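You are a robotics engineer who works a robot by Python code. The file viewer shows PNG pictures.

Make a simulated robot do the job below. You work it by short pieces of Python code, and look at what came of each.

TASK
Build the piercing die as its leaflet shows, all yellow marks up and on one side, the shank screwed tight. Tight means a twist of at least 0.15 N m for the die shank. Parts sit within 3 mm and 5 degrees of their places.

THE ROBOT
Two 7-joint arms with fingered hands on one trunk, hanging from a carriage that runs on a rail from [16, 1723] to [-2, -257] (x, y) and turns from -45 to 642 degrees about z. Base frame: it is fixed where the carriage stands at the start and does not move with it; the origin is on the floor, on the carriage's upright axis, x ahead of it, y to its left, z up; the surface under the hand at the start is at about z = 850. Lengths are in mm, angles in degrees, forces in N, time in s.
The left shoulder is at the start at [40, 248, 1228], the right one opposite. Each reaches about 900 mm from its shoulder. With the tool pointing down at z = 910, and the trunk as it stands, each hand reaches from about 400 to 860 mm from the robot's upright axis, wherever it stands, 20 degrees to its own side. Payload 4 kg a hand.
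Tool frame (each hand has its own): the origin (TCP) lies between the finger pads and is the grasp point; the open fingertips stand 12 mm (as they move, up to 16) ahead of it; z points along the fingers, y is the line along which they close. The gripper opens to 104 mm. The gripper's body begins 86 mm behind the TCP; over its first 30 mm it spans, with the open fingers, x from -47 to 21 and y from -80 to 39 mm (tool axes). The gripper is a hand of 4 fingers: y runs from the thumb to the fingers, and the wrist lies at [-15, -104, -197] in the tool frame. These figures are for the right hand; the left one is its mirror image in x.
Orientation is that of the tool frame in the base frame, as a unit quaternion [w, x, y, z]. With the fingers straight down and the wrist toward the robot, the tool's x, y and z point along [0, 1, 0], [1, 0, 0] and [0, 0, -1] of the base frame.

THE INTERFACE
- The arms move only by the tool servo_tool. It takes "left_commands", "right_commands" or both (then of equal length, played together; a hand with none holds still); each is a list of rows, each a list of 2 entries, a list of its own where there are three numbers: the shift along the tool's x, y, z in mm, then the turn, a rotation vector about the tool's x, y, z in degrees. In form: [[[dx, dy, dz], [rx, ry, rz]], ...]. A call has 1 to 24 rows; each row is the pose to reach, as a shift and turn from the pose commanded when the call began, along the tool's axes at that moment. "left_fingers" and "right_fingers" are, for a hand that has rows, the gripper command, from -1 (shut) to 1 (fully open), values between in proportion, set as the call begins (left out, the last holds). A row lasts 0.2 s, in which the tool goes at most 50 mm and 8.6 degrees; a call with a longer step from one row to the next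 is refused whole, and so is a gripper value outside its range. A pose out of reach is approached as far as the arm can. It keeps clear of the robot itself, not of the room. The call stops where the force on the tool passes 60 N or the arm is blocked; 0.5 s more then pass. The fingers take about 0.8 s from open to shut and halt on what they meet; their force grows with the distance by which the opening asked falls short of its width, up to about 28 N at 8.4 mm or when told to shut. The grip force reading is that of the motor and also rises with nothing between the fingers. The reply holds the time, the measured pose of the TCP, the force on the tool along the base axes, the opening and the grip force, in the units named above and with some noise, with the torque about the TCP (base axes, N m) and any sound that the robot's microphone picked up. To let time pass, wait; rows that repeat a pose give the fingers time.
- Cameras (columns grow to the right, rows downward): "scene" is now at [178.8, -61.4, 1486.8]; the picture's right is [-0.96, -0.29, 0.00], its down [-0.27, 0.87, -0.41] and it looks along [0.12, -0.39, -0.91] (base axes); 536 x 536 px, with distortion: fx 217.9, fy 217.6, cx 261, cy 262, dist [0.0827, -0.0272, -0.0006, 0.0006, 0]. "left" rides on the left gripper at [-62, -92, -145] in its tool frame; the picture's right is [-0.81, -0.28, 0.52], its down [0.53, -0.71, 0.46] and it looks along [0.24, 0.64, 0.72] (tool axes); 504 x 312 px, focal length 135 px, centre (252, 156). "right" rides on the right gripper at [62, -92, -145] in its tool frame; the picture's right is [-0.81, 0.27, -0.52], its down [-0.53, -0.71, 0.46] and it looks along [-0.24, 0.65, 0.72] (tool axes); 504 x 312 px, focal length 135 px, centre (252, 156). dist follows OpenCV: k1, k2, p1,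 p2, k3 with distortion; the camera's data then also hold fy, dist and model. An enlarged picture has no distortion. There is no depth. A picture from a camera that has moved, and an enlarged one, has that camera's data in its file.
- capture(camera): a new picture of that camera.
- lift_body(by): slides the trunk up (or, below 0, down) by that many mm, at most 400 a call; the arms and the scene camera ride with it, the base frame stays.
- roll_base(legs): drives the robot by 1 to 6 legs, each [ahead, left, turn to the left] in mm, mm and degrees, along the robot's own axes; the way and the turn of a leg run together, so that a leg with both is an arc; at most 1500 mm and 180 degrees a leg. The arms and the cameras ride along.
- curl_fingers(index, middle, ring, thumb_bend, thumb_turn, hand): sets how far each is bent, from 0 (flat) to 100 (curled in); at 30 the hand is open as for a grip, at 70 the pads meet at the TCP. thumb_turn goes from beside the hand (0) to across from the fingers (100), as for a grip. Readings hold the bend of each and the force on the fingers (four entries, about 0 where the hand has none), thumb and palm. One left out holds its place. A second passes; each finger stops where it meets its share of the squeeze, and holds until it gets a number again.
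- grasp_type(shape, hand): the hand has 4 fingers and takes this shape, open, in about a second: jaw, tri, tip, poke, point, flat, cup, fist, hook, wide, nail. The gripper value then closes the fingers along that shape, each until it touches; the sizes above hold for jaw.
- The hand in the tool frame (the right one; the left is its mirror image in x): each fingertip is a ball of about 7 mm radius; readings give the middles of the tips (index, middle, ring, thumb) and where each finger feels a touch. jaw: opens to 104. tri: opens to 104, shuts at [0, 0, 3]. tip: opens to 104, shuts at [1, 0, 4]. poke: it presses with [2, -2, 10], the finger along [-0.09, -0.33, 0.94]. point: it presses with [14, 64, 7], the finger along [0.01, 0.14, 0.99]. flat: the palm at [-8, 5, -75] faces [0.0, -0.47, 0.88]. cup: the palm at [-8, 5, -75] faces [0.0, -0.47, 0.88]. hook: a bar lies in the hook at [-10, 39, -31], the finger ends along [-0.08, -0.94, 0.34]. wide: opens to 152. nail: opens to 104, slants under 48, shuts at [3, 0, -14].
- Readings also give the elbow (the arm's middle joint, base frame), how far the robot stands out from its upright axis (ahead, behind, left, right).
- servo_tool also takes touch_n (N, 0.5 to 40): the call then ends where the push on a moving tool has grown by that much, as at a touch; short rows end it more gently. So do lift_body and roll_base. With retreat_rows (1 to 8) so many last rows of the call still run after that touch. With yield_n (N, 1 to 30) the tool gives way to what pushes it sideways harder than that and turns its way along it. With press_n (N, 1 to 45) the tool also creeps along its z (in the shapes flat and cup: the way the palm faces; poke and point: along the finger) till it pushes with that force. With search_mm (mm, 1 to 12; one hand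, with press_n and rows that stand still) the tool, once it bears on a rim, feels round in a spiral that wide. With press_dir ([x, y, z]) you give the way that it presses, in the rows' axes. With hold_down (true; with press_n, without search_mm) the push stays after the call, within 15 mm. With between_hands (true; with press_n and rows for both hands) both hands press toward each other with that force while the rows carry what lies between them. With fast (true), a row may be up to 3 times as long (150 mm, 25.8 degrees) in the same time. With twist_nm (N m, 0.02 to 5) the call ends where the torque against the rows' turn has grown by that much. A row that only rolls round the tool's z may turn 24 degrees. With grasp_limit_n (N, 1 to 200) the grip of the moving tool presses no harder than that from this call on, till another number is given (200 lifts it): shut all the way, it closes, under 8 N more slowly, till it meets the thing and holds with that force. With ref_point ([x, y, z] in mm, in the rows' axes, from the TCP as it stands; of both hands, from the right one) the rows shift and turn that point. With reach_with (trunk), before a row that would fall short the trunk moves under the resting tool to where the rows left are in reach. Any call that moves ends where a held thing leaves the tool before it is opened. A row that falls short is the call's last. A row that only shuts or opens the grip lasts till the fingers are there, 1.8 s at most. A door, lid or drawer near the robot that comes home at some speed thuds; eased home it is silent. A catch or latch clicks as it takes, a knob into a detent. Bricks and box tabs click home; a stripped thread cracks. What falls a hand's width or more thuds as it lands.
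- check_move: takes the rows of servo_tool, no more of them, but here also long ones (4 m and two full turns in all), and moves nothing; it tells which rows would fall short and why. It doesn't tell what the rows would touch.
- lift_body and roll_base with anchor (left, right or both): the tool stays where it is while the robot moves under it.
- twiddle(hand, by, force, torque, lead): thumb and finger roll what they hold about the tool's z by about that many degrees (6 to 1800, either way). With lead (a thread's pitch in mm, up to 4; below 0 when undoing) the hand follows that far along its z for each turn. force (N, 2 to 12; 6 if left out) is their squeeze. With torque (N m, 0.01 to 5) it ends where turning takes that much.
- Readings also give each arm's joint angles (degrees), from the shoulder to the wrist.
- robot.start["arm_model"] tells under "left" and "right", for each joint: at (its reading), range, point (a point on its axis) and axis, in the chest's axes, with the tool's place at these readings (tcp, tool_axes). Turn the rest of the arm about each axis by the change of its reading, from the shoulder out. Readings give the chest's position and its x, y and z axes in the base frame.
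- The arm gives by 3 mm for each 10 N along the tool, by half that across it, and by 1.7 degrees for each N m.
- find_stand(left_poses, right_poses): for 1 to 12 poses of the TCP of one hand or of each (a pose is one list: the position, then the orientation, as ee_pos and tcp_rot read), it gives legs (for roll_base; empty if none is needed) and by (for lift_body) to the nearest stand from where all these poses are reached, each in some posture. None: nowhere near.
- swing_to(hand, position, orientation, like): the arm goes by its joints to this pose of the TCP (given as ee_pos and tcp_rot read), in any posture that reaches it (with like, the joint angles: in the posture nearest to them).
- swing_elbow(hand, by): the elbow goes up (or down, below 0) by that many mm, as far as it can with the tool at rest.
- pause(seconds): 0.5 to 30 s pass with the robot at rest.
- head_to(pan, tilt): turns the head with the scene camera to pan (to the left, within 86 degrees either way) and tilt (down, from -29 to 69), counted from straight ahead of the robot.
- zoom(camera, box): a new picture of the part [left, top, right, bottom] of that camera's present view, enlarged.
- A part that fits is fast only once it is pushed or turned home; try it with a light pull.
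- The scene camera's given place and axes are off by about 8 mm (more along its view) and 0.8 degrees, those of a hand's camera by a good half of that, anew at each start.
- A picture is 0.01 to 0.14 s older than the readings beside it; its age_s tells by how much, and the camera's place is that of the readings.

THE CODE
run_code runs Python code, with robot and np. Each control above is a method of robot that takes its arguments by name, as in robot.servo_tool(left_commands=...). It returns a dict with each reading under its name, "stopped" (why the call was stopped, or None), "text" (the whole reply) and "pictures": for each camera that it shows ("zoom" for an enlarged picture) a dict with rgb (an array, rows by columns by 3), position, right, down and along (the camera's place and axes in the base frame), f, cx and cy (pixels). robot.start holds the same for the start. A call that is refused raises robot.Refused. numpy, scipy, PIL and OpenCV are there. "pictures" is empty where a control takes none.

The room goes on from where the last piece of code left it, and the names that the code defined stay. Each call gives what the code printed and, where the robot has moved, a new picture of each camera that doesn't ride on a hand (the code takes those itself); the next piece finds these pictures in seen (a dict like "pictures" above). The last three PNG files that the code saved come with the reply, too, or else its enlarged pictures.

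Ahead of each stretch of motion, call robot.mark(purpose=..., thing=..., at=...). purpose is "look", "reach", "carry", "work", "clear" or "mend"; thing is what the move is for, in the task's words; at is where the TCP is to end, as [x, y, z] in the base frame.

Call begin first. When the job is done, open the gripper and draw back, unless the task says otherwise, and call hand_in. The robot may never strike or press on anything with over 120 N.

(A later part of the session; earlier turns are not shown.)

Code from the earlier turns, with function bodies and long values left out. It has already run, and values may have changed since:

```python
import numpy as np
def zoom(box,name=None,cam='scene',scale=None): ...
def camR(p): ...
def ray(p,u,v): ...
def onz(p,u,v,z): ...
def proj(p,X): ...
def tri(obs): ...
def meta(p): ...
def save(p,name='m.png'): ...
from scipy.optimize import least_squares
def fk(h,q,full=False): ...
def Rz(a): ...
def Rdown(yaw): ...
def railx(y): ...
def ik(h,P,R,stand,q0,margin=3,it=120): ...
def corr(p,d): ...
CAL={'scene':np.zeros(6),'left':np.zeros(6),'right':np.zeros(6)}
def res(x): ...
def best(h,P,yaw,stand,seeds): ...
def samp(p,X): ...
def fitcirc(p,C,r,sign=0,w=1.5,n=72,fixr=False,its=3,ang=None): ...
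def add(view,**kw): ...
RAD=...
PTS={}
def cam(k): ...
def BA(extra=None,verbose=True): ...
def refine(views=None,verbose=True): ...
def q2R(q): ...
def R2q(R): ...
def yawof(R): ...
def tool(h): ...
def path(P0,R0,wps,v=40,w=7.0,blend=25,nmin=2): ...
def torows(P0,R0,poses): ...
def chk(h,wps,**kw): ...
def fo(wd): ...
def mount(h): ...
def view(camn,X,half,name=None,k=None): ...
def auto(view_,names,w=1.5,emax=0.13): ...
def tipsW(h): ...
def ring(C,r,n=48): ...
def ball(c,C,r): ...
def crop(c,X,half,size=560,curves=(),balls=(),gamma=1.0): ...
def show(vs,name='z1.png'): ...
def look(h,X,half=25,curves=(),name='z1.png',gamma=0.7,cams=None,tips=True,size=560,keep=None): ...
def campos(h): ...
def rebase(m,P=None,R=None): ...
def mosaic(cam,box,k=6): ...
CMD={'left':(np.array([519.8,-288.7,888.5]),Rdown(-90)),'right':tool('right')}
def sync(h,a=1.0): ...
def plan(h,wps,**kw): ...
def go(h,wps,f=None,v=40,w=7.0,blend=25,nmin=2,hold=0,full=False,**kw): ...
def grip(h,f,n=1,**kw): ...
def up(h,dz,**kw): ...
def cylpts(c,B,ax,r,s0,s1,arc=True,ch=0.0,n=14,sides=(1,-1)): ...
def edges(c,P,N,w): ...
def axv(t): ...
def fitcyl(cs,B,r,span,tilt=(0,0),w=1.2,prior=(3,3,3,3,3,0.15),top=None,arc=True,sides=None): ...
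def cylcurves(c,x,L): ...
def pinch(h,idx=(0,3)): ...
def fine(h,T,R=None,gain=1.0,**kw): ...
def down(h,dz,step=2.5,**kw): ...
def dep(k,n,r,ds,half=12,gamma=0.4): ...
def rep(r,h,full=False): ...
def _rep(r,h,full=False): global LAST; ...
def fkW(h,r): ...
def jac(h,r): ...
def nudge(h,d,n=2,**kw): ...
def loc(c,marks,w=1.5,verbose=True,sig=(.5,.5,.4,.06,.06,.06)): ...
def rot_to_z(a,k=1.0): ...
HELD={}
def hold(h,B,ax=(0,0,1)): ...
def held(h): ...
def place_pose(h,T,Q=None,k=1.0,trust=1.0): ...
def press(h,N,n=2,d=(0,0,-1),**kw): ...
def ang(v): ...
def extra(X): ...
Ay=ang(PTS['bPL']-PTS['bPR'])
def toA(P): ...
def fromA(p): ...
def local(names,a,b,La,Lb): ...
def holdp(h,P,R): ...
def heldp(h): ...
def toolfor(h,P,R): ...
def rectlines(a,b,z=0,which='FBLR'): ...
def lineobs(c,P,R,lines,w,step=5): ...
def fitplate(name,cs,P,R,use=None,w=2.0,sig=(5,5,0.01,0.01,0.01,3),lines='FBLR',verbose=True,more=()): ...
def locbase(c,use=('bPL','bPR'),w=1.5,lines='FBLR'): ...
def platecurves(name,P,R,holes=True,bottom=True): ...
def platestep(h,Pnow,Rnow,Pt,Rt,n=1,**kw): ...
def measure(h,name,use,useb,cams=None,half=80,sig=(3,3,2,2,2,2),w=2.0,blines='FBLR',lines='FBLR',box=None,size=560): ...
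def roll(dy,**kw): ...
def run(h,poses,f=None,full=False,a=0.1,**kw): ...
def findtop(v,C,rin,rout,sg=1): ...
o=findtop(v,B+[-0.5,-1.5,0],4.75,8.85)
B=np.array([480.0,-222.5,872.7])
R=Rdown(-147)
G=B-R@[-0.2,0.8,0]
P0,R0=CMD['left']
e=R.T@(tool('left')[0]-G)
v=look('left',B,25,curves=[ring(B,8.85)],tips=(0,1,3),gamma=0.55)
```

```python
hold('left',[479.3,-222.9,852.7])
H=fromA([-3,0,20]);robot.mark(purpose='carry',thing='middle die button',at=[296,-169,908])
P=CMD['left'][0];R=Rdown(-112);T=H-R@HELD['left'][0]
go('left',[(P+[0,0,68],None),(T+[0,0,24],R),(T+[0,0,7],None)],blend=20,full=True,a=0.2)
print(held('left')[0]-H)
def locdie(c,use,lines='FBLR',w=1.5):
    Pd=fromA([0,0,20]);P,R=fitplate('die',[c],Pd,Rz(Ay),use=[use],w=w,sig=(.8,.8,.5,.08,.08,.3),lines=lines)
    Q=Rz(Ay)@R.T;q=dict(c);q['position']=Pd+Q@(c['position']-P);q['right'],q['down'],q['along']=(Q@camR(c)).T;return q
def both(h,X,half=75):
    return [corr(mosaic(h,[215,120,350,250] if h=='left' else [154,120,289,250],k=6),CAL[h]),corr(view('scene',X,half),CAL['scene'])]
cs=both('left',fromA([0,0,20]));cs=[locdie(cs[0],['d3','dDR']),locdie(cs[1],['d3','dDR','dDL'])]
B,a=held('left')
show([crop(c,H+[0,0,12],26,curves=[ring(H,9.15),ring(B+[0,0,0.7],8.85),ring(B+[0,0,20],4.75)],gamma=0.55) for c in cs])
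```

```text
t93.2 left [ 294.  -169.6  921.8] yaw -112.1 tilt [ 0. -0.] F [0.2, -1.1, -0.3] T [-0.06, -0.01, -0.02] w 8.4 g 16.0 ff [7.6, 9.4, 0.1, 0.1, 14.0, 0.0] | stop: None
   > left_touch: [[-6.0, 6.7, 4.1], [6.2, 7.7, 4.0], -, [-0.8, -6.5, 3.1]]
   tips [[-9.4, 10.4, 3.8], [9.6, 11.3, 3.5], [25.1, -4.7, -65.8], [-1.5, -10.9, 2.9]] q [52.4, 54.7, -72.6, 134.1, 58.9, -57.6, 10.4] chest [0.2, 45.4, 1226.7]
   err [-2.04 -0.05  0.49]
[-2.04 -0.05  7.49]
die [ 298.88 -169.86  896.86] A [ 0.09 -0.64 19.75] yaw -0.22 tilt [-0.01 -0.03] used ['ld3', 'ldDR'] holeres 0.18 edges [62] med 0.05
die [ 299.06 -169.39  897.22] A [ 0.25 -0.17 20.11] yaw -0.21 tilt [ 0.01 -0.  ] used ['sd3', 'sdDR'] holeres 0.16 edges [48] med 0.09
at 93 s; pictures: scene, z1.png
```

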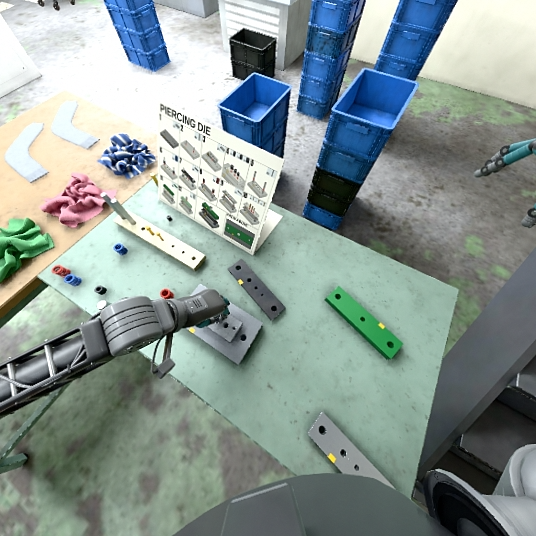

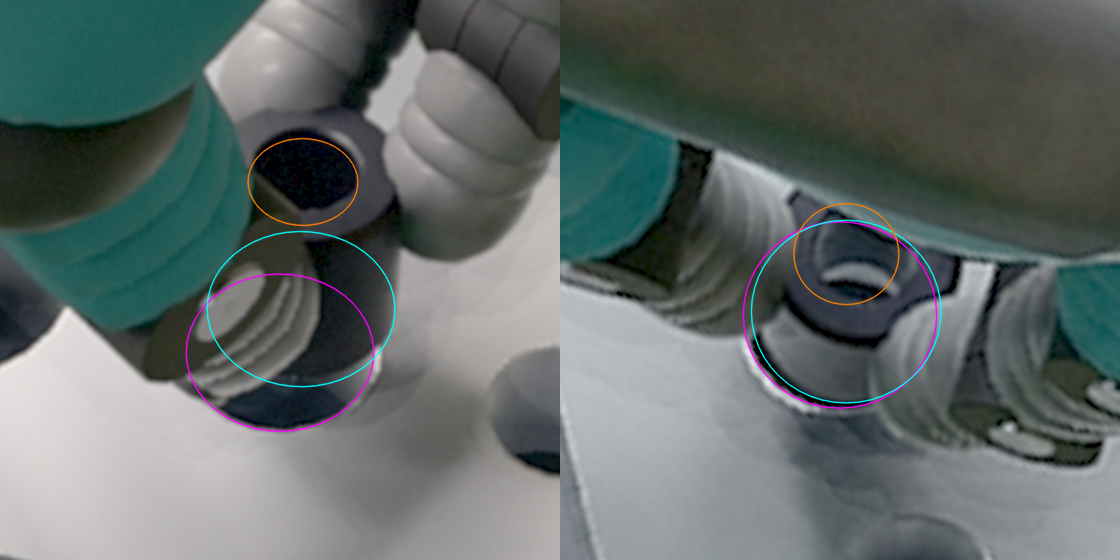

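```python
def featpts(c,B,ax,feats,n=12):
    d=B-c['position'];d/=np.linalg.norm(d);a=np.cross(d,ax);a/=np.linalg.norm(a);b=np.cross(a,ax);b*=-np.sign(b@d)
    P=[];N=[];T=[];I=[]
    for i,f in enumerate(feats):
        if f[0]=='arc':
            _,s,r,t0,t1=f
            for t in np.radians(np.linspace(t0,t1,n)):
                u=np.cos(t)*b+np.sin(t)*a;P.append(B+ax*s+r*u);N.append(u);T.append(np.cross(u,ax));I.append(i)
        else:
            _,sg,r,s0,s1=f
            for s in np.linspace(s0,s1,n): P.append(B+ax*s+sg*r*a);N.append(sg*a);T.append(ax);I.append(i)
    return np.array(P),np.array(N),np.array(T),np.array(I)
def fitfeat(cs,F,B,tilt=(0,0),w=1.3,prior=(2,2,0.7,3,3),aim=None,half=24,extra=(),gamma=0.55,top=None):
    x=np.r_[B,tilt].astype(float);x0=x.copy()
    for it in range(4):
        E=[]
        for c,f in zip(cs,F):
            if not f: continue
            P,N,T,I=featpts(c,x[:3],axv(x[3:]),f);Q,ok=edges(c,P,N,[w,w*0.7,0.6,0.5][it])
            d=Q-c['position'];nn=np.cross(d,T);nn/=np.linalg.norm(nn,axis=1)[:,None];E.append((c,f,Q,nn,ok))
        def g(x):
            o=[((featpts(c,x[:3],axv(x[3:]),f)[0]-Q)*nn).sum(1)[ok]/0.25 for c,f,Q,nn,ok in E]
            pr=(x-x0)/prior
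            if top is not None:
                a=axv(x[3:5]);pr=np.r_[pr,((x[:3]+a*(top[2]-x[2])/a[2])[:2]-top[:2])/0.6]
            o=np.concatenate(o);return np.r_[np.sign(o)*np.sqrt(np.log1p(o**2)),pr]
        s=least_squares(g,x);x=s.x
    print('fit bottom',x[:3],'tilt',x[3:],'moved',x[:3]-x0[:3],'n',[int(e[4].sum()) for e in E],'med %.2f'%(np.median(np.abs(s.fun[:-5]))*0.25))
    vs=[]
    for c,f in zip(cs,F):
        cv=[]
        if f:
            P,N,T,I=featpts(c,x[:3],axv(x[3:]),f);cv=[P[I==i] for i in range(len(f))]
        vs.append(crop(c,x[:3]+[0,0,8] if aim is None else aim,half,curves=list(extra)+cv,gamma=gamma))
    show(vs);return x[:3],axv(x[3:])
F=[[('arc',20,4.7,5,270),('arc',0.8,8.85,-5,70),('side',1,8.85,2,14),('arc',19.2,8.85,130,200)],[('arc',20,4.9,-80,40),('arc',0.8,8.85,-70,-5),('arc',19.6,8.6,-70,10)]]
Bf,af=fitfeat(cs,F,B+[0.3,-0.4,0.3],tilt=(0,-3),extra=[ring(H,9.15)]);print(Bf-H)
```

```text
fit bottom [ 293.77 -169.91  904.65] tilt [ 0.43 -1.34] moved [-0.29 -0.27 -0.26] n [43, 27] med 0.08
[-2.03 -0.72  7.53]
at 93 s; pictures: z1.png
```

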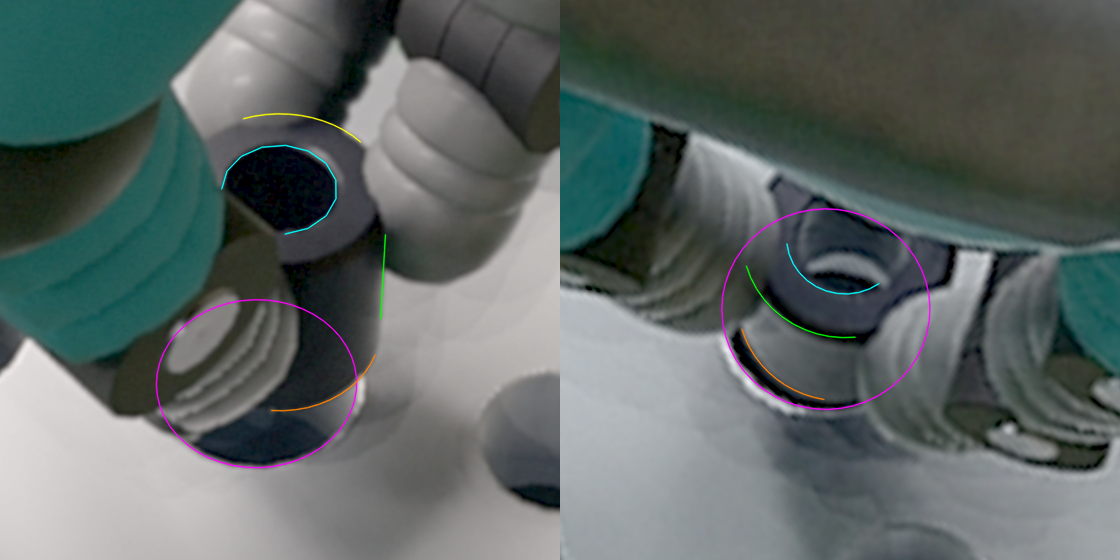

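```python
def pegstep(h,Bnow,anow,Bt,k=1.0,n=1,**kw):
    Q=rot_to_z(anow,k);return platestep(h,np.array(Bnow),np.eye(3),Bt,Q,n=n,**kw)
af=axv([0.4,-2.0]);hold('left',Bf,af)
pegstep('left',Bf,af,H+[0,0,1.8])
B,a=held('left');print(B-H)
cs=both('left',fromA([0,0,20]));cs=[locdie(cs[0],['d3','dDR']),locdie(cs[1],['d3','dDR'])]
F=[[('arc',20,4.7,5,270),('arc',0.8,8.85,-5,70),('side',1,8.85,2,14)],[('arc',20,4.9,-80,40),('arc',19.6,8.6,-70,10)]]
Bf,af=fitfeat(cs,F,B,tilt=np.degrees(a[:2]),extra=[ring(H,9.15)],prior=(1.5,1.5,0.5,1,1));print(Bf-H)
```

```text
t94.0 left [ 295.9 -167.5  915.6] yaw -112.2 tilt [ 0.64 -2.11] F [0.1, 0.6, 0.0] T [0.02, 0.02, -0.01] w 8.9 g 16.3 ff [6.8, 8.5, 0.0, 0.1, 14.3, 0.0] | stop: None
   err [-1.64  0.75 -0.05]
[0.06 0.75 1.36]
die [ 298.06 -169.24  896.68] A [-0.74 -0.03 19.56] yaw -0.20 tilt [ 0.   -0.02] used ['ld3', 'ldDR'] holeres 0.11 edges [65] med 0.07
die [ 298.98 -169.42  897.11] A [ 0.18 -0.19 20.  ] yaw -0.14 tilt [0.01 0.  ] used ['sd3', 'sdDR'] holeres 0.15 edges [43] med 0.07
fit bottom [ 296.86 -167.67  897.81] tilt [ 0.26 -1.39] moved [ 1.    0.77 -0.66] n [20, 14] med 0.14
[1.06 1.52 0.7 ]
at 94 s; pictures: scene, z1.png
```

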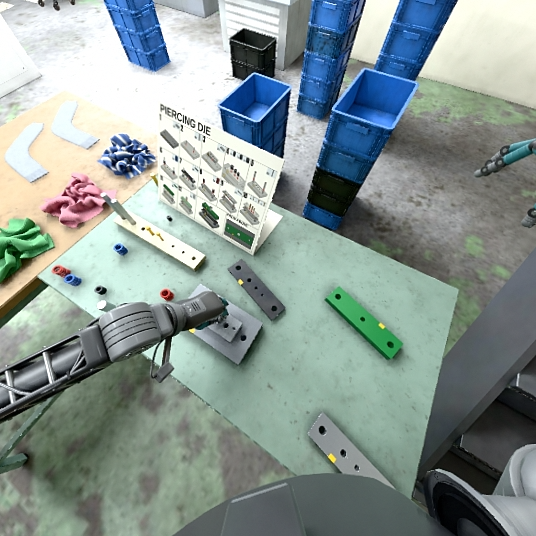

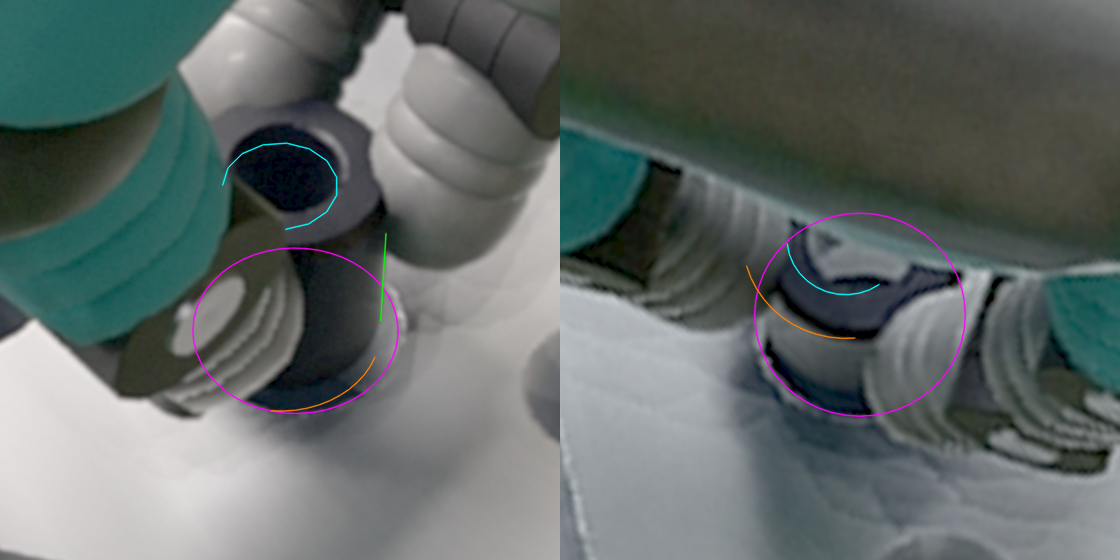

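```python
Bf,af=fitfeat(cs,F,H+[1.3,-0.5,1.0],tilt=(0,-0.7),extra=[ring(H,9.15)],prior=(1.,1.,0.5,1,1),w=0.8);print(Bf-H)
HC={}
def holdc(h,c,B,a):
    R=camR(c);HC[h]=(R.T@(B-c['position']),R.T@a);hold(h,B,a)
def heldc(h,c):
    R=camR(c);return c['position']+R@HC[h][0],R@HC[h][1]
holdc('left',cs[0],Bf,af)
d=(H-Bf);d[2]=0
nudge('left',d,n=1)
cs=both('left',fromA([0,0,20]));cs=[locdie(cs[0],['d3','dDR']),locdie(cs[1],['d3','dDR'])]
B,a=heldc('left',cs[0]);print(B-H)
show([crop(c,H+[0,0,8],24,curves=[ring(H,9.15),ring(B+[0,0,0.8],8.85),ring(B+a*20,4.75)],gamma=0.55) for c in cs],'z2.png')
```

```text
fit bottom [ 297.29 -169.79  897.97] tilt [-0.53 -0.31] moved [ 0.19 -0.1  -0.14] n [35, 14] med 0.09
[ 1.49 -0.6   0.86]
t94.7 left [ 294.9 -166.9  915.7] yaw -112.2 tilt [ 0.55 -1.98] F [0.2, -0.6, 0.3] T [-0.05, 0.02, 0.0] w 8.1 g 15.8 ff [6.4, 8.6, 0.1, 0.0, 13.7, 0.0] | stop: None
   err [-1.16  0.75  0.05]
die [ 299.18 -169.46  897.09] A [ 0.38 -0.24 19.98] yaw -0.18 tilt [-0.01 -0.01] used ['ld3', 'ldDR'] holeres 0.13 edges [59] med 0.04
die [ 299.06 -169.31  896.84] A [ 0.25 -0.08 19.73] yaw -0.10 tilt [0.03 0.  ] used ['sd3', 'sdDR'] holeres 0.13 edges [46] med 0.10
[-0.67  0.26  0.54]
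at 95 s; pictures: scene, z1.png, z2.png
```

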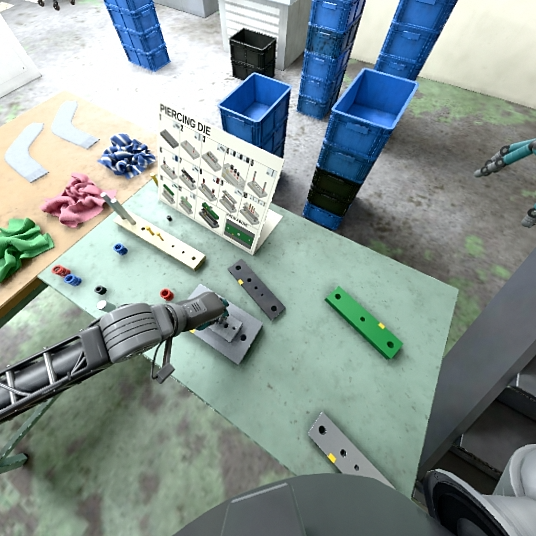

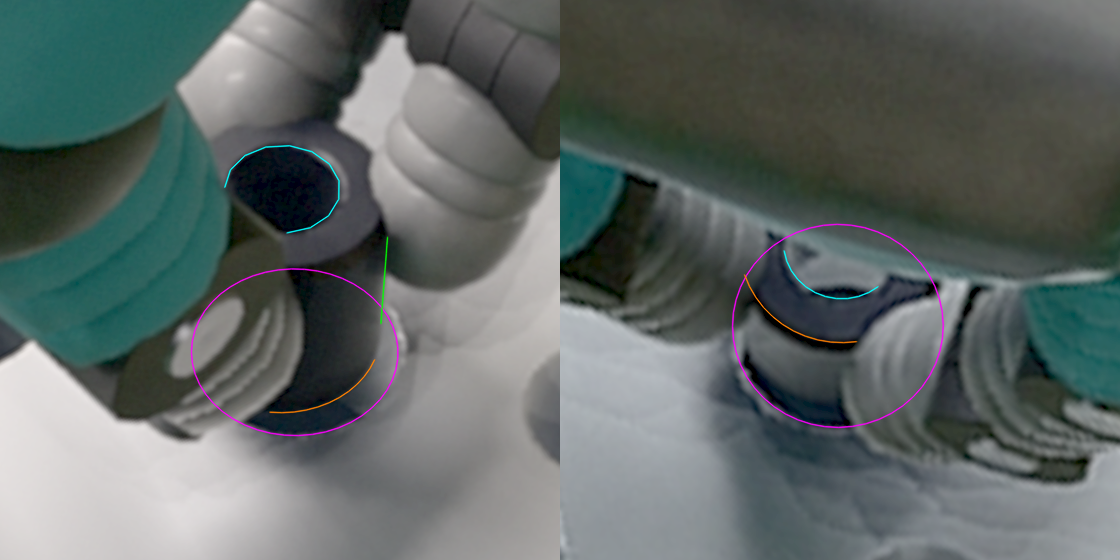

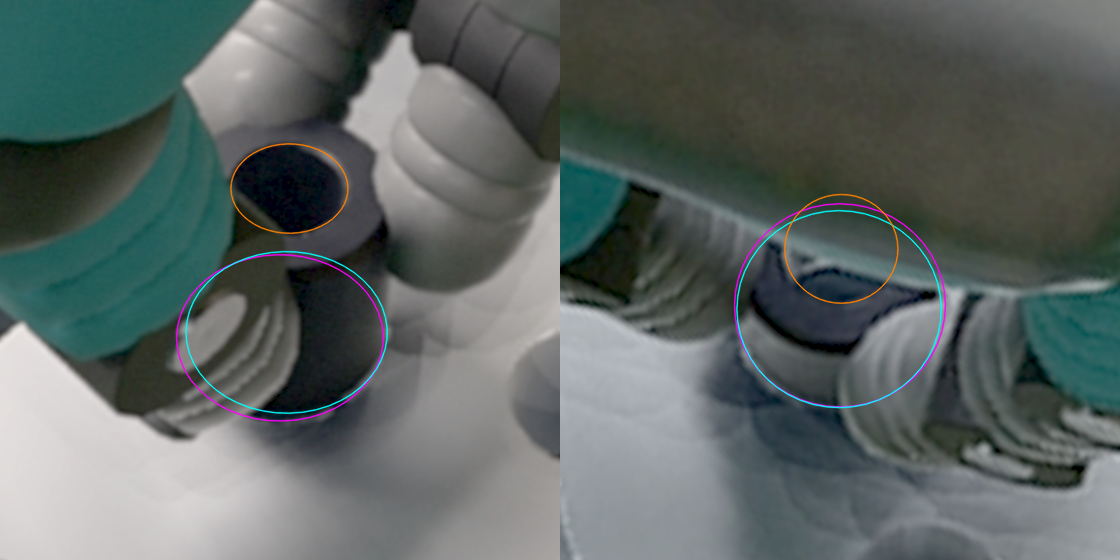

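```python
robot.mark(purpose='work',thing='middle die button',at=[296,-167,909])
press('left',5,n=7,d=(0.1,-0.04,-1))
print(held('left')[0]-H)
cs=both('left',fromA([0,0,20]));cs=[locdie(cs[0],['d3','dDR']),locdie(cs[1],['d3','dDR'])]
B,a=heldc('left',cs[0]);print(B-H)
show([crop(c,H+[0,0,8],24,curves=[ring(H,9.15),ring(B+a*20,4.75)],gamma=0.55) for c in cs],'z2.png')
```

```text
t96.2 left [ 295.9 -167.2  907.8] yaw -112.3 tilt [ 0.57 -1.86] F [-0.3, 0.4, 4.9] T [0.12, 0.0, 0.0] w 8.0 g 16.3 ff [6.7, 8.7, 0.0, 0.1, 19.5, 0.0] | stop: None
   > left_touch: [[-6.3, 6.7, 3.4], [7.3, 7.2, 4.8], -, [-0.4, -9.1, 4.1]]
   tips [[-9.4, 10.4, 3.8], [10.1, 11.3, 5.2], [24.0, -4.0, -65.3], [0.4, -10.5, 2.7]] q [49.8, 55.9, -73.4, 134.3, 54.8, -54.4, 10.0] chest [0.5, 45.4, 1226.8]
   (resync, err [-0.16  0.45 -7.85] )
[ 1.46 -0.22 -6.95]
die [ 299.51 -169.21  897.06] A [ 0.7   0.02 19.95] yaw -0.24 tilt [-0.02 -0.02] used ['ld3', 'ldDR'] holeres 0.09 edges [64] med 0.05
die [ 298.93 -169.36  897.66] A [ 0.12 -0.14 20.54] yaw -0.20 tilt [-0.02  0.  ] used ['sd3', 'sdDR'] holeres 0.49 edges [46] med 0.08
[ 0.01 -0.26 -7.34]
at 96 s; pictures: scene, z2.png
```

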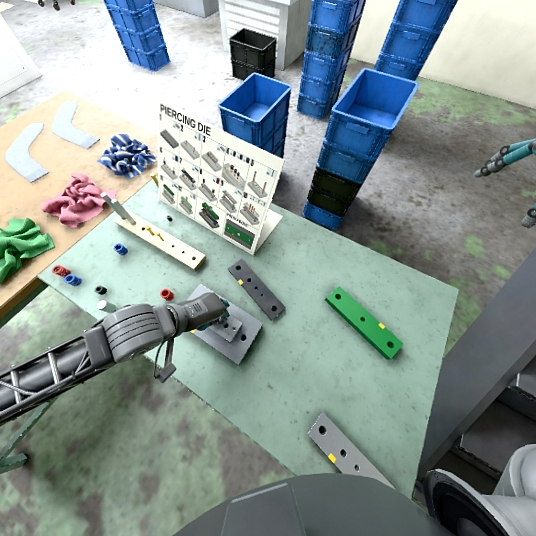

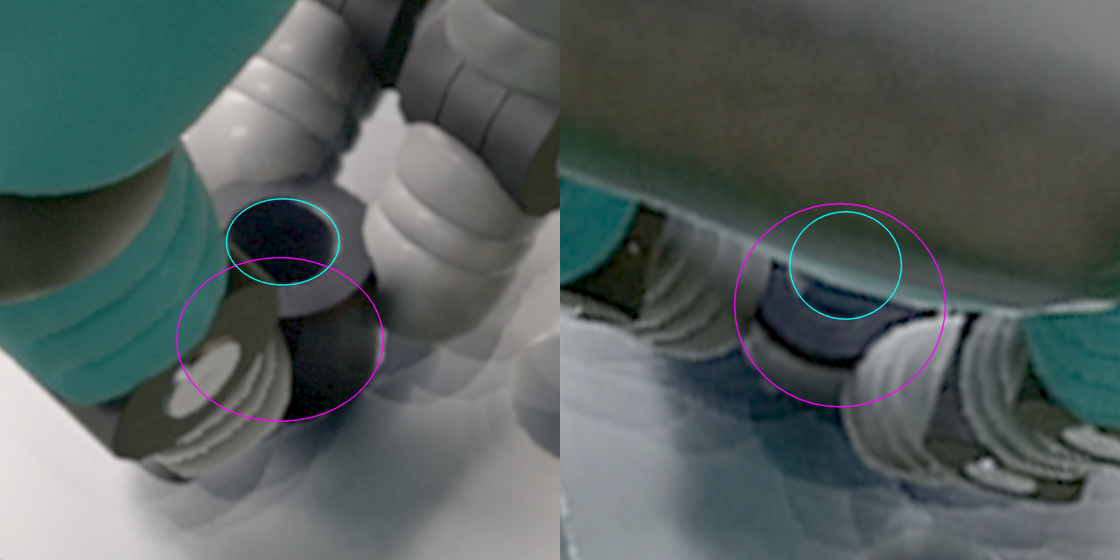

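```python
robot.mark(purpose='clear',thing='middle die button',at=[296,-167,915])
nudge('left',[0,0,3],n=2,f=fo(36),touch_n=20,full=True)
cs=both('left',fromA([0,0,20]));cs=[locdie(cs[0],['d3','dDR']),locdie(cs[1],['d3','dDR'])]
show([crop(c,H+[0,0,5],24,curves=[ring(H,9.15),ring(H,4.75)],gamma=0.55) for c in cs],'z2.png')
```

```text
t97.2 left [ 295.5 -168.7  906.9] yaw -112.2 tilt [ 0.55 -1.98] F [0.1, -0.2, 0.3] T [-0.03, 0.02, -0.02] w 36.4 g 0.0 ff [0.1, 0.0, 0.0, 0.1, 0.1, 0.0] | stop: None
   tips [[-9.2, 25.1, 3.4], [8.8, 26.0, 4.3], [25.5, -5.3, -61.6], [-0.2, -29.0, 3.2]] q [49.9, 55.8, -73.4, 134.2, 54.9, -54.4, 10.0] chest [0.3, 45.4, 1226.6]
   err [-0.4 -1.5 -3.9]
die [ 298.81 -169.61  896.2 ] A [ 0.01 -0.39 19.08] yaw -0.17 tilt [ 0.01 -0.02] used ['ld3', 'ldDR'] holeres 0.15 edges [59] med 0.09
die [ 299.05 -169.52  897.39] A [ 0.24 -0.29 20.28] yaw -0.42 tilt [-0.01  0.01] used ['sd3', 'sdDR'] holeres 0.04 edges [47] med 0.12
at 97 s; pictures: scene, z2.png
```

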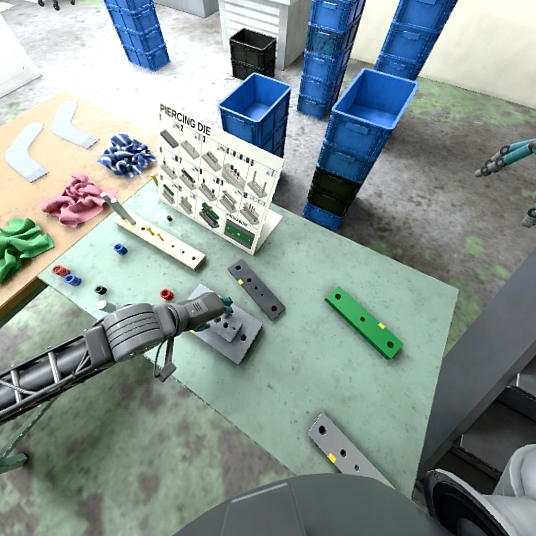

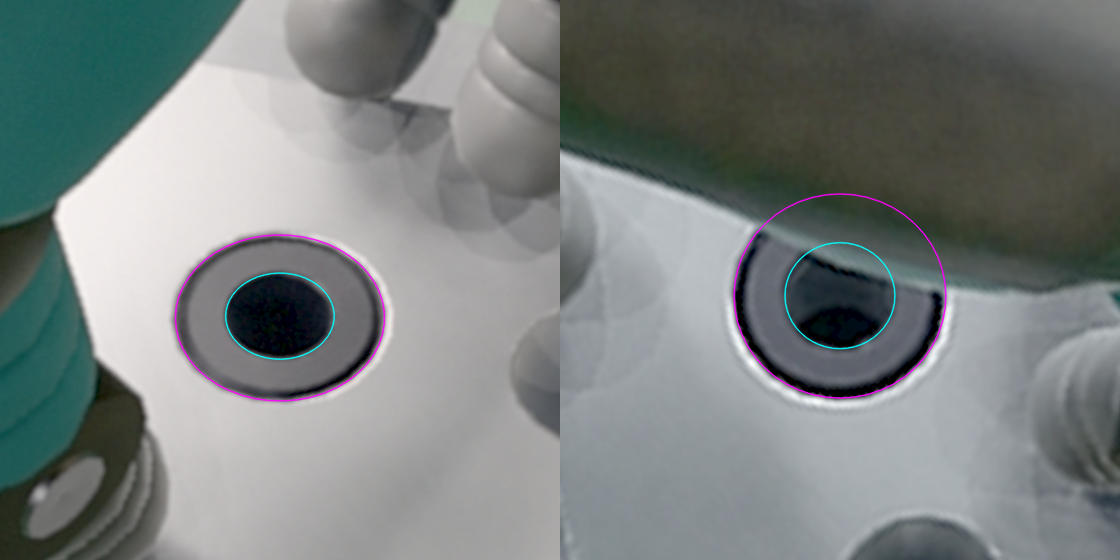

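```python
sync('left')
RAD.update(d2=(9.15,1))
B=PTS['btnL'].copy();B[2]=872.7;R=Rdown(-112);G=B-R@[-0.2,0.8,0];G[2]=870.3
robot.mark(purpose='reach',thing='large die button',at=[float(x) for x in G])
P=CMD['left'][0]
go('left',[(P+[0,0,45],None),([G[0],G[1],950],R),([G[0],G[1],890],None)],f=fo(38),blend=22,full=True,a=0.4)
v=look('left',B,30,curves=[ring(B,10.85)],tips=(0,1,3),gamma=0.55);o=findtop(v,B,6.2,10.85)
```

```text
t100.4 left [645.6 -67.3 890.9] yaw -112.1 tilt [ 0.32 -0.18] F [0.3, -0.5, 1.3] T [-0.04, -0.01, -0.01] w 39.0 g 0.0 ff [0.0, 0.0, 0.1, 0.0, 0.0, 0.1] | stop: None
   tips [[-9.7, 26.3, 3.6], [8.8, 26.0, 4.3], [25.3, -7.4, -55.6], [0.7, -26.9, 3.5]] q [50.5, 69.1, -60.6, 85.7, 110.4, -60.5, -63.6] chest [0.3, 45.5, 1227.0]
   err [-0.61  2.38  0.9 ]
left in [-0.55  1.49  0.  ] r6.15 e0.05 out [-0.77  2.14  0.  ] r10.79 e0.05
scene in [-0.5   0.01  0.  ] r6.38 e0.05 out [-1.31  0.01  0.  ] r10.87 e0.08
at 100 s; pictures: scene, z1.png
```

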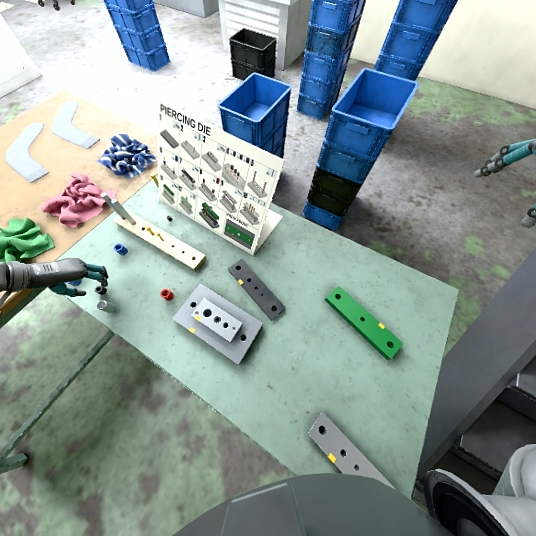

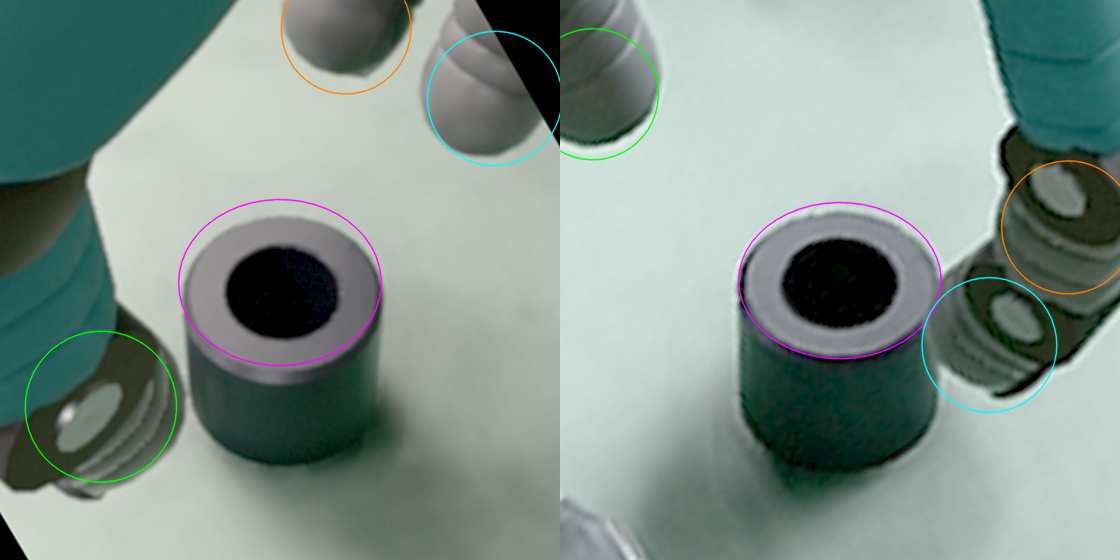

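```python
B=np.array([645.2,-70.2,872.7]);G=B-R@[-0.2,0.8,0];G[2]=870.3
go('left',[(G,R)],v=12,a=0.2)
e=R.T@(tool('left')[0]-G);print(e)
if abs(e[0])>1.8 or abs(e[1])>2.5 or abs(e[2])>1.4:
    nudge('left',(G-tool('left')[0])*0.8,n=1);e=R.T@(tool('left')[0]-G);print(e)
grip('left',-1,grasp_limit_n=16)
v=look('left',B,25,curves=[ring(B,10.85)],tips=(0,1,3),gamma=0.55);o=findtop(v,B,6.2,10.85)
```

```text
t101.5 left [646.5 -68.9 871.6] yaw -112.1 tilt [-0.07  0.25] F [0.1, 0.0, 0.0] T [0.0, 0.0, -0.03] w 39.0 g 0.1 ff [0.0, 0.1, 0.1, 0.1, 0.0, 0.0] | stop: None
   err [0.81 0.63 1.3 ]
[ 0.52 -0.89 -1.3 ]
t103.1 left [646.6 -68.7 871.7] yaw -112.1 tilt [-0.07  0.25] F [0.0, -0.2, 0.6] T [0.0, -0.01, 0.0] w 11.6 g 11.1 ff [4.5, 4.7, 0.0, 0.0, 7.8, 0.1] | stop: None
   > left_touch: [[-4.9, 6.1, 3.7], [5.6, 7.0, 3.9], -, [-0.8, -11.6, 2.4]]
   tips [[-9.5, 9.2, 2.8], [8.9, 10.6, 4.1], [24.9, -7.1, -55.7], [-0.4, -18.0, 2.8]] q [49.3, 67.6, -61.0, 83.8, 109.9, -59.6, -64.7] chest [0.3, 45.4, 1227.0]
   err [0.75 0.71 1.14]
left in [1.26 0.43 0.  ] r5.80 e0.20 out [0.87 0.16 0.  ] r10.52 e0.33
scene in [-0.51  0.61  0.  ] r5.95 e0.25 out [-0.94  0.63  0.  ] r10.75 e0.30
at 103 s; pictures: scene, z1.png
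```

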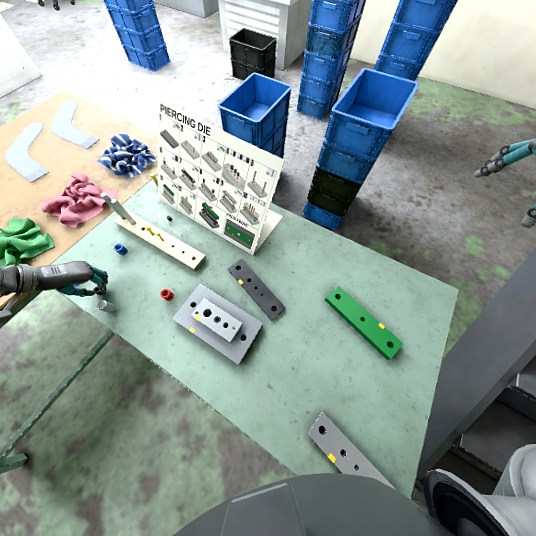

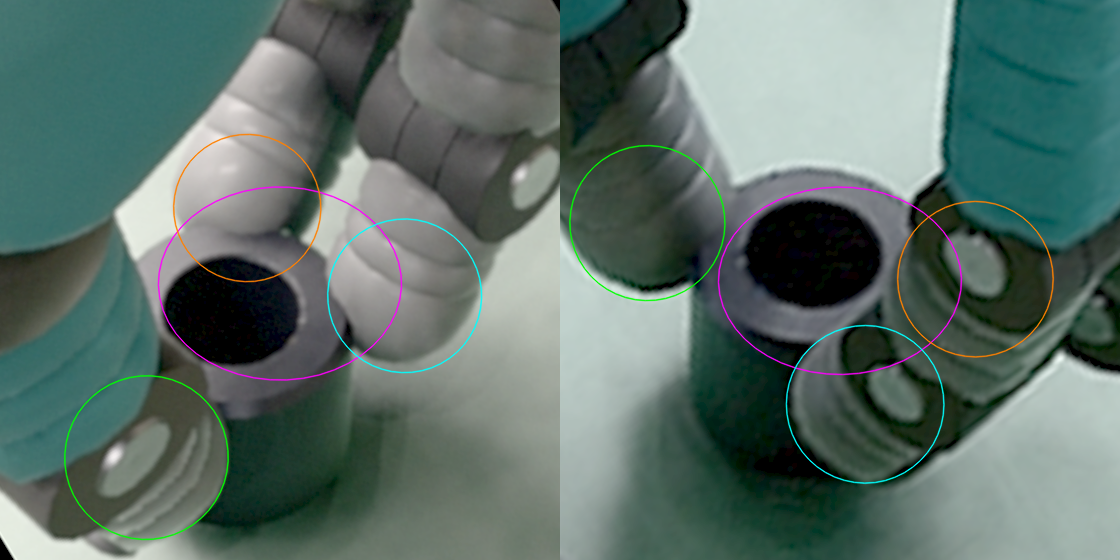

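```python
HELD['left']=(np.array([0,-3.0,19.0]),np.array([0,0,-1.]))
H=fromA([30,0,20]);robot.mark(purpose='carry',thing='large die button',at=[328,-172,909])
P=CMD['left'][0];R=Rdown(-112);T=H-R@HELD['left'][0]
go('left',[(P+[0,0,80],None),(T+[0,0,34],R),(T+[0,0,5],None)],blend=22,full=True,a=0.2)
cs=both('left',fromA([10,0,20]));cs=[locdie(cs[0],['d3','dDR']),locdie(cs[1],['d3','dDR'])]
B,a=held('left');print(B-H)
show([crop(c,H+[0,0,12],26,curves=[ring(H,11.1),ring(B+[0,0,0.7],10.85),ring(B+[0,0,20],6.2)],gamma=0.55) for c in cs])
```

```text
t106.2 left [ 328.9 -172.3  923.3] yaw -112.1 tilt [-0.2   0.16] F [0.2, 1.0, -0.8] T [-0.01, -0.02, 0.0] w 11.2 g 10.9 ff [7.8, 8.0, 0.1, 0.1, 11.2, 0.0] | stop: None
   > left_touch: [[-5.4, 6.4, 4.6], [5.6, 7.7, 5.3], -, [0.1, -12.0, 3.8]]
   tips [[-9.5, 9.2, 2.8], [8.4, 10.8, 2.4], [24.9, -3.6, -65.9], [0.6, -16.7, 3.2]] q [53.0, 57.3, -70.8, 130.5, 65.1, -55.7, 3.8] chest [-0.8, 45.3, 1227.9]
   err [ 1.22 -0.    2.19]
die [ 299.55 -170.    896.56] A [ 0.76 -0.77 19.45] yaw -0.32 tilt [ 0.   -0.02] used ['ld3', 'ldDR'] holeres 0.15 edges [67] med 0.08
die [ 299.04 -169.4   897.14] A [ 0.24 -0.18 20.03] yaw -0.24 tilt [ 0.02 -0.  ] used ['sd3', 'sdDR'] holeres 0.06 edges [58] med 0.05
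[1.16 0.05 7.19]
at 106 s; pictures: scene, z1.png
```

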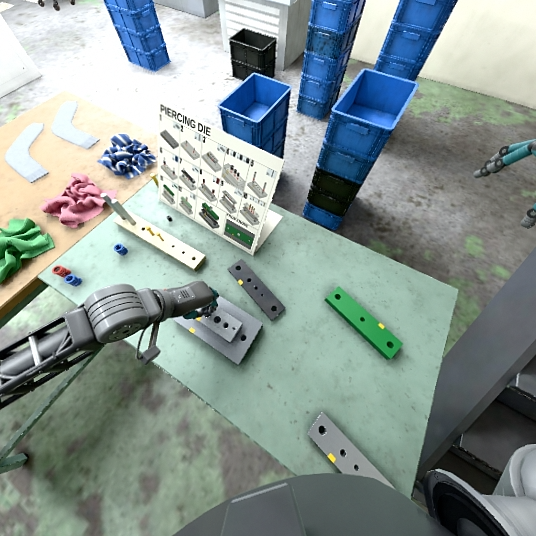

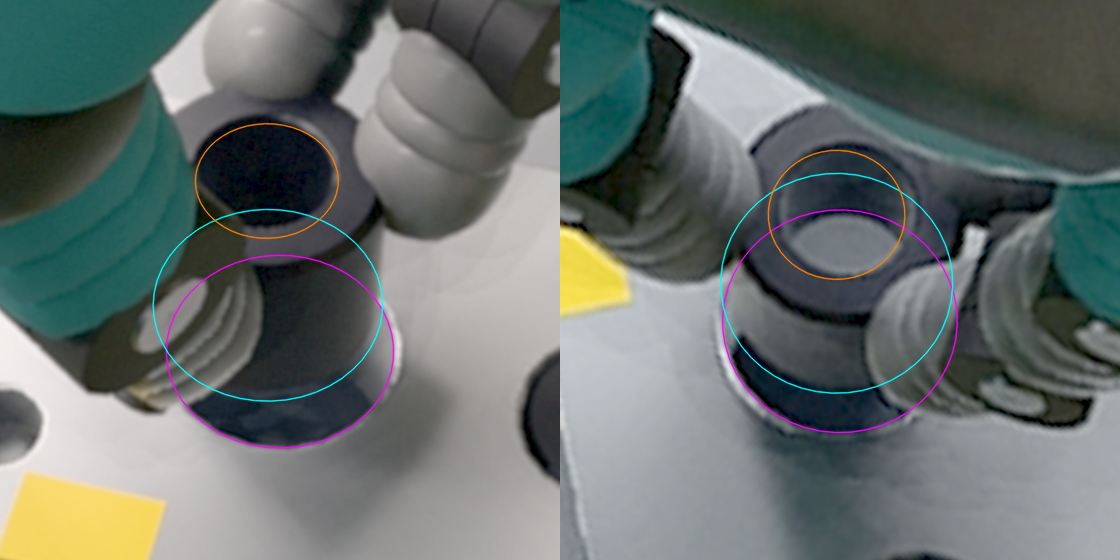

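```python
F=[[('arc',20,6.15,0,270),('arc',0.8,10.85,-10,50),('side',1,10.85,4,14)],[('arc',20,6.35,-180,180),('arc',0.8,10.85,-65,0)]]
Bf,af=fitfeat(cs,F,B+[0.15,-0.85,0.2],extra=[ring(H,11.1)],prior=(1.,1.,0.5,2,2),w=0.8);print(Bf-H)
holdc('left',cs[0],Bf,af)
pegstep('left',Bf,af,H+[0,0,1.6],k=0.8)
def recheck(h,H,rh,rings,use=(['d3','dDR'],['d3','dDR']),name='z2.png'):
    cs=both(h,fromA([10,0,20]));cs=[locdie(c,u) for c,u in zip(cs,use)]
    B,a=heldc(h,cs[0]);print('offset',B-H)
    show([crop(c,H+[0,0,8],24,curves=[ring(H,rh)]+[ring(B+a*s,r) for s,r in rings],gamma=0.55) for c in cs],name);return B,a,cs
B,a,cs=recheck('left',H,11.1,[(0.8,10.85),(20,6.2)])
```

```text
fit bottom [ 330.45 -170.22  904.27] tilt [ 0.19 -0.6 ] moved [ 0.34  0.1  -0.23] n [33, 22] med 0.07
[ 1.65 -0.7   7.16]
t107.0 left [ 328.5 -170.8  918.4] yaw -112.0 tilt [ 0.02 -0.47] F [0.0, 0.5, 0.3] T [0.02, 0.03, -0.05] w 11.2 g 10.8 ff [7.8, 8.1, 0.0, 0.0, 11.4, 0.1] | stop: None
   err [2.28 0.64 2.4 ]
die [ 299.88 -169.59  897.21] A [ 1.08 -0.36 20.1 ] yaw -0.11 tilt [ 0.02 -0.01] used ['ld3', 'ldDR'] holeres 0.14 edges [63] med 0.05
die [ 299.   -169.41  897.76] A [ 0.2  -0.18 20.65] yaw -0.34 tilt [-0.02  0.  ] used ['sd3', 'sdDR'] holeres 0.03 edges [62] med 0.05
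offset [0.99 0.06 1.63]
at 107 s; pictures: scene, z1.png, z2.png
```

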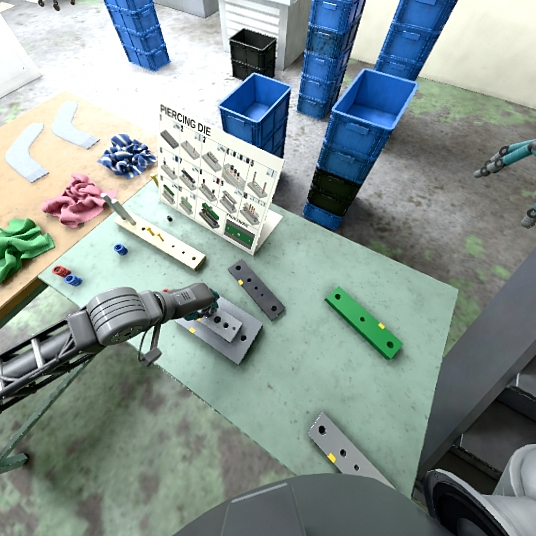

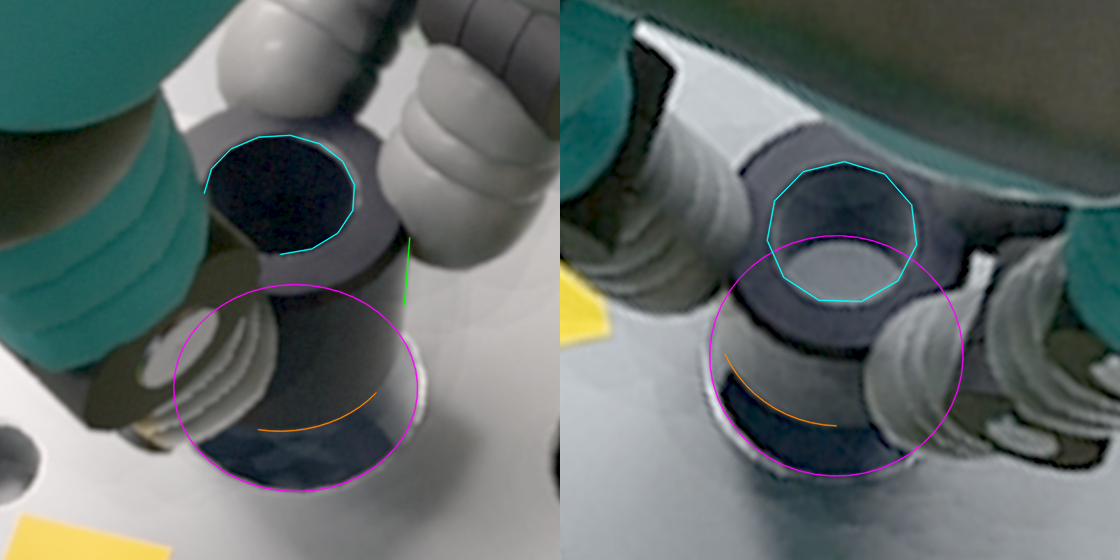

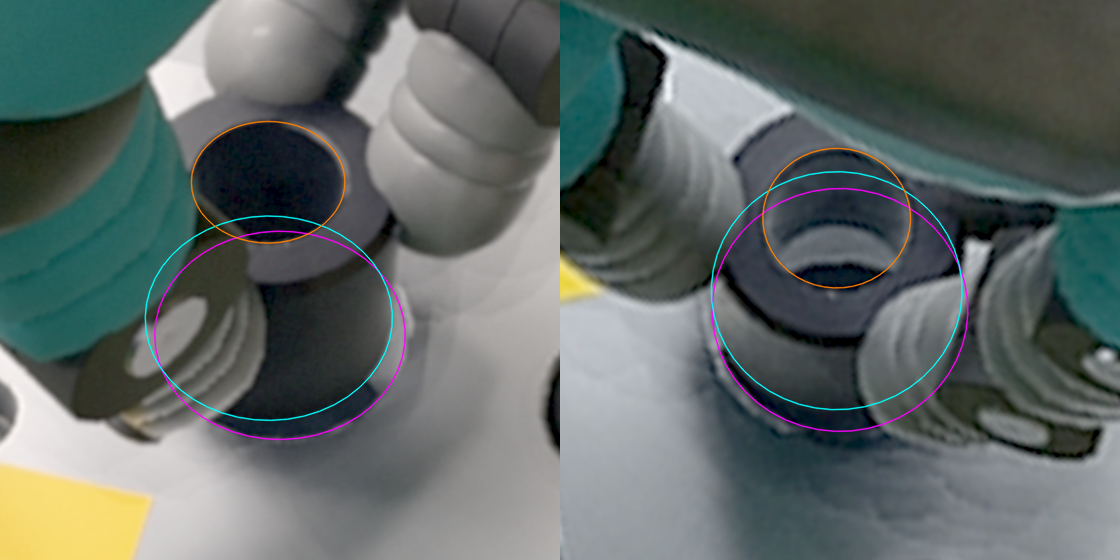

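```python
robot.mark(purpose='work',thing='large die button',at=[327,-171,908])
press('left',5,n=8,d=(-0.18,0,-1))
B,a,cs=recheck('left',H,11.1,[(20,6.2)])
```

```text
t109.1 left [ 325.  -171.7  907.8] yaw -112.1 tilt [ 0.27 -0.4 ] F [2.4, 0.4, 5.0] T [0.08, -0.01, 0.02] w 9.9 g 16.4 ff [8.4, 10.3, 0.0, 0.1, 18.3, 0.1] | stop: None
   > left_touch: [[-6.0, 6.1, 5.1], [4.6, 7.6, 5.1], -, [0.9, -14.1, 4.9]]
   tips [[-9.6, 8.3, 4.3], [7.3, 10.8, 3.9], [24.9, -3.6, -65.9], [0.6, -16.7, 3.2]] q [51.0, 57.0, -71.9, 130.1, 61.8, -54.0, 4.1] chest [-0.3, 45.4, 1227.9]
   (resync, err [-1.22 -0.26 -8.2 ] )
die [ 298.27 -169.9   897.34] A [-0.53 -0.68 20.23] yaw -0.38 tilt [-0.    0.01] used ['ld3', 'ldDR'] holeres 0.12 edges [63] med 0.08
die [ 298.93 -169.38  897.1 ] A [ 0.13 -0.16 19.99] yaw -0.16 tilt [ 0.01 -0.  ] used ['sd3', 'sdDR'] holeres 0.05 edges [58] med 0.08
offset [-0.8  -0.37 -9.11]
at 109 s; pictures: scene, z2.png
```

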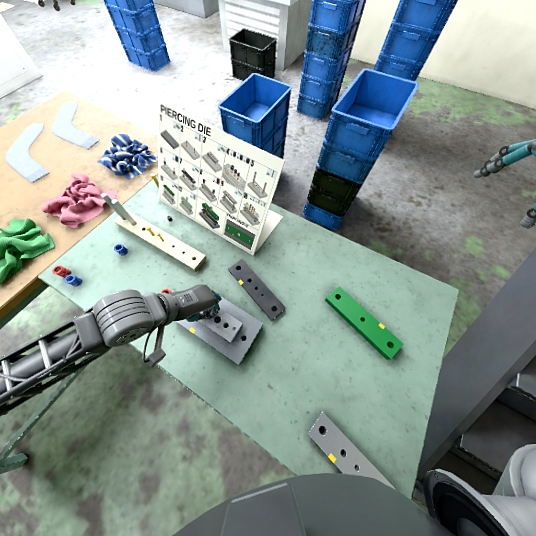

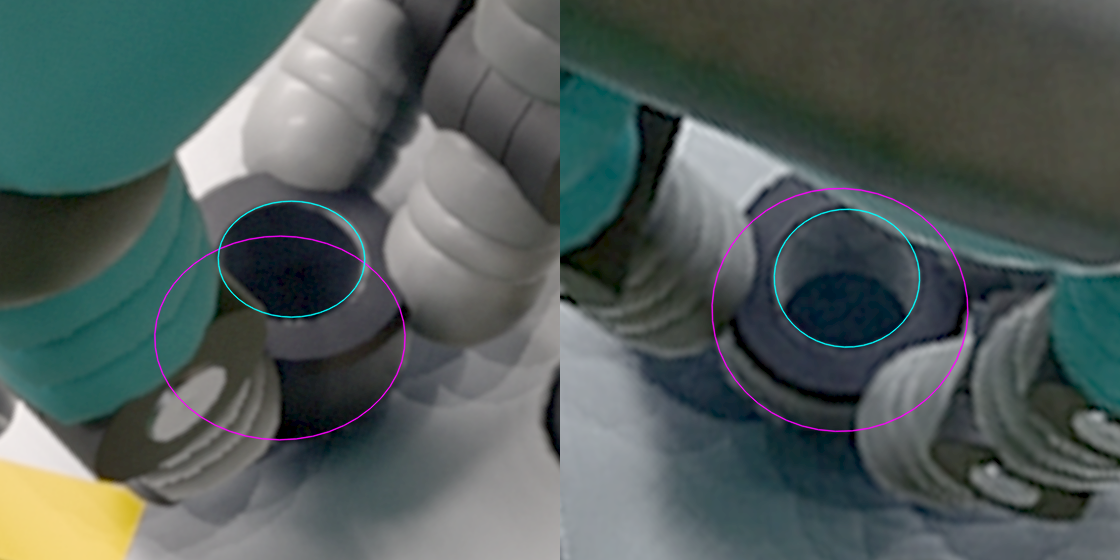

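```python
robot.mark(purpose='clear',thing='large die button',at=[325,-172,950])
grip('left',fo(38))
m=view('left',H,28);c=corr(m,CAL['left']);show([crop(c,H,24,curves=[ring(H,11.1),ring(H,6.2)],gamma=0.55)],'z2.png')
CMD['left']=(tool('left')[0]-[0,0,1.0],CMD['left'][1])
B=PTS['btnS'].copy();B[2]=872.7;R=Rdown(-15);G=B-R@[-0.2,0.8,0];G[2]=870.3
robot.mark(purpose='reach',thing='small die button',at=[float(x) for x in G])
P=CMD['left'][0]
wps=[(P+[0,0,55],None),([G[0]-8,G[1]+3,962],R),([G[0],G[1],892],None)]
chk('left',wps+[(G,None)],v=50,w=8)
```

```text
t111.1 left [ 324.6 -172.1  908.1] yaw -112.1 tilt [ 0.02 -0.47] F [-0.1, 0.4, 0.2] T [0.02, -0.02, 0.0] w 37.9 g 0.0 ff [0.0, 0.0, 0.0, 0.0, 0.0, 0.0] | stop: None
   tips [[-9.4, 25.5, 4.0], [8.5, 26.1, 4.2], [24.7, -7.0, -55.6], [0.1, -28.0, 3.0]] q [51.1, 57.0, -71.9, 130.0, 62.1, -54.0, 3.9] chest [-0.8, 45.4, 1227.8]
   err [-0.4 -0.4  0.3]
every row is in reach
left fingertips at the last pose, as now bent (base frame): [[678.0, -384.0, 862.0], [682.0, -368.0, 862.0], [655.0, -343.0, 922.0], [628.0, -362.0, 864.0]]
at 111 s; pictures: scene, z2.png
```

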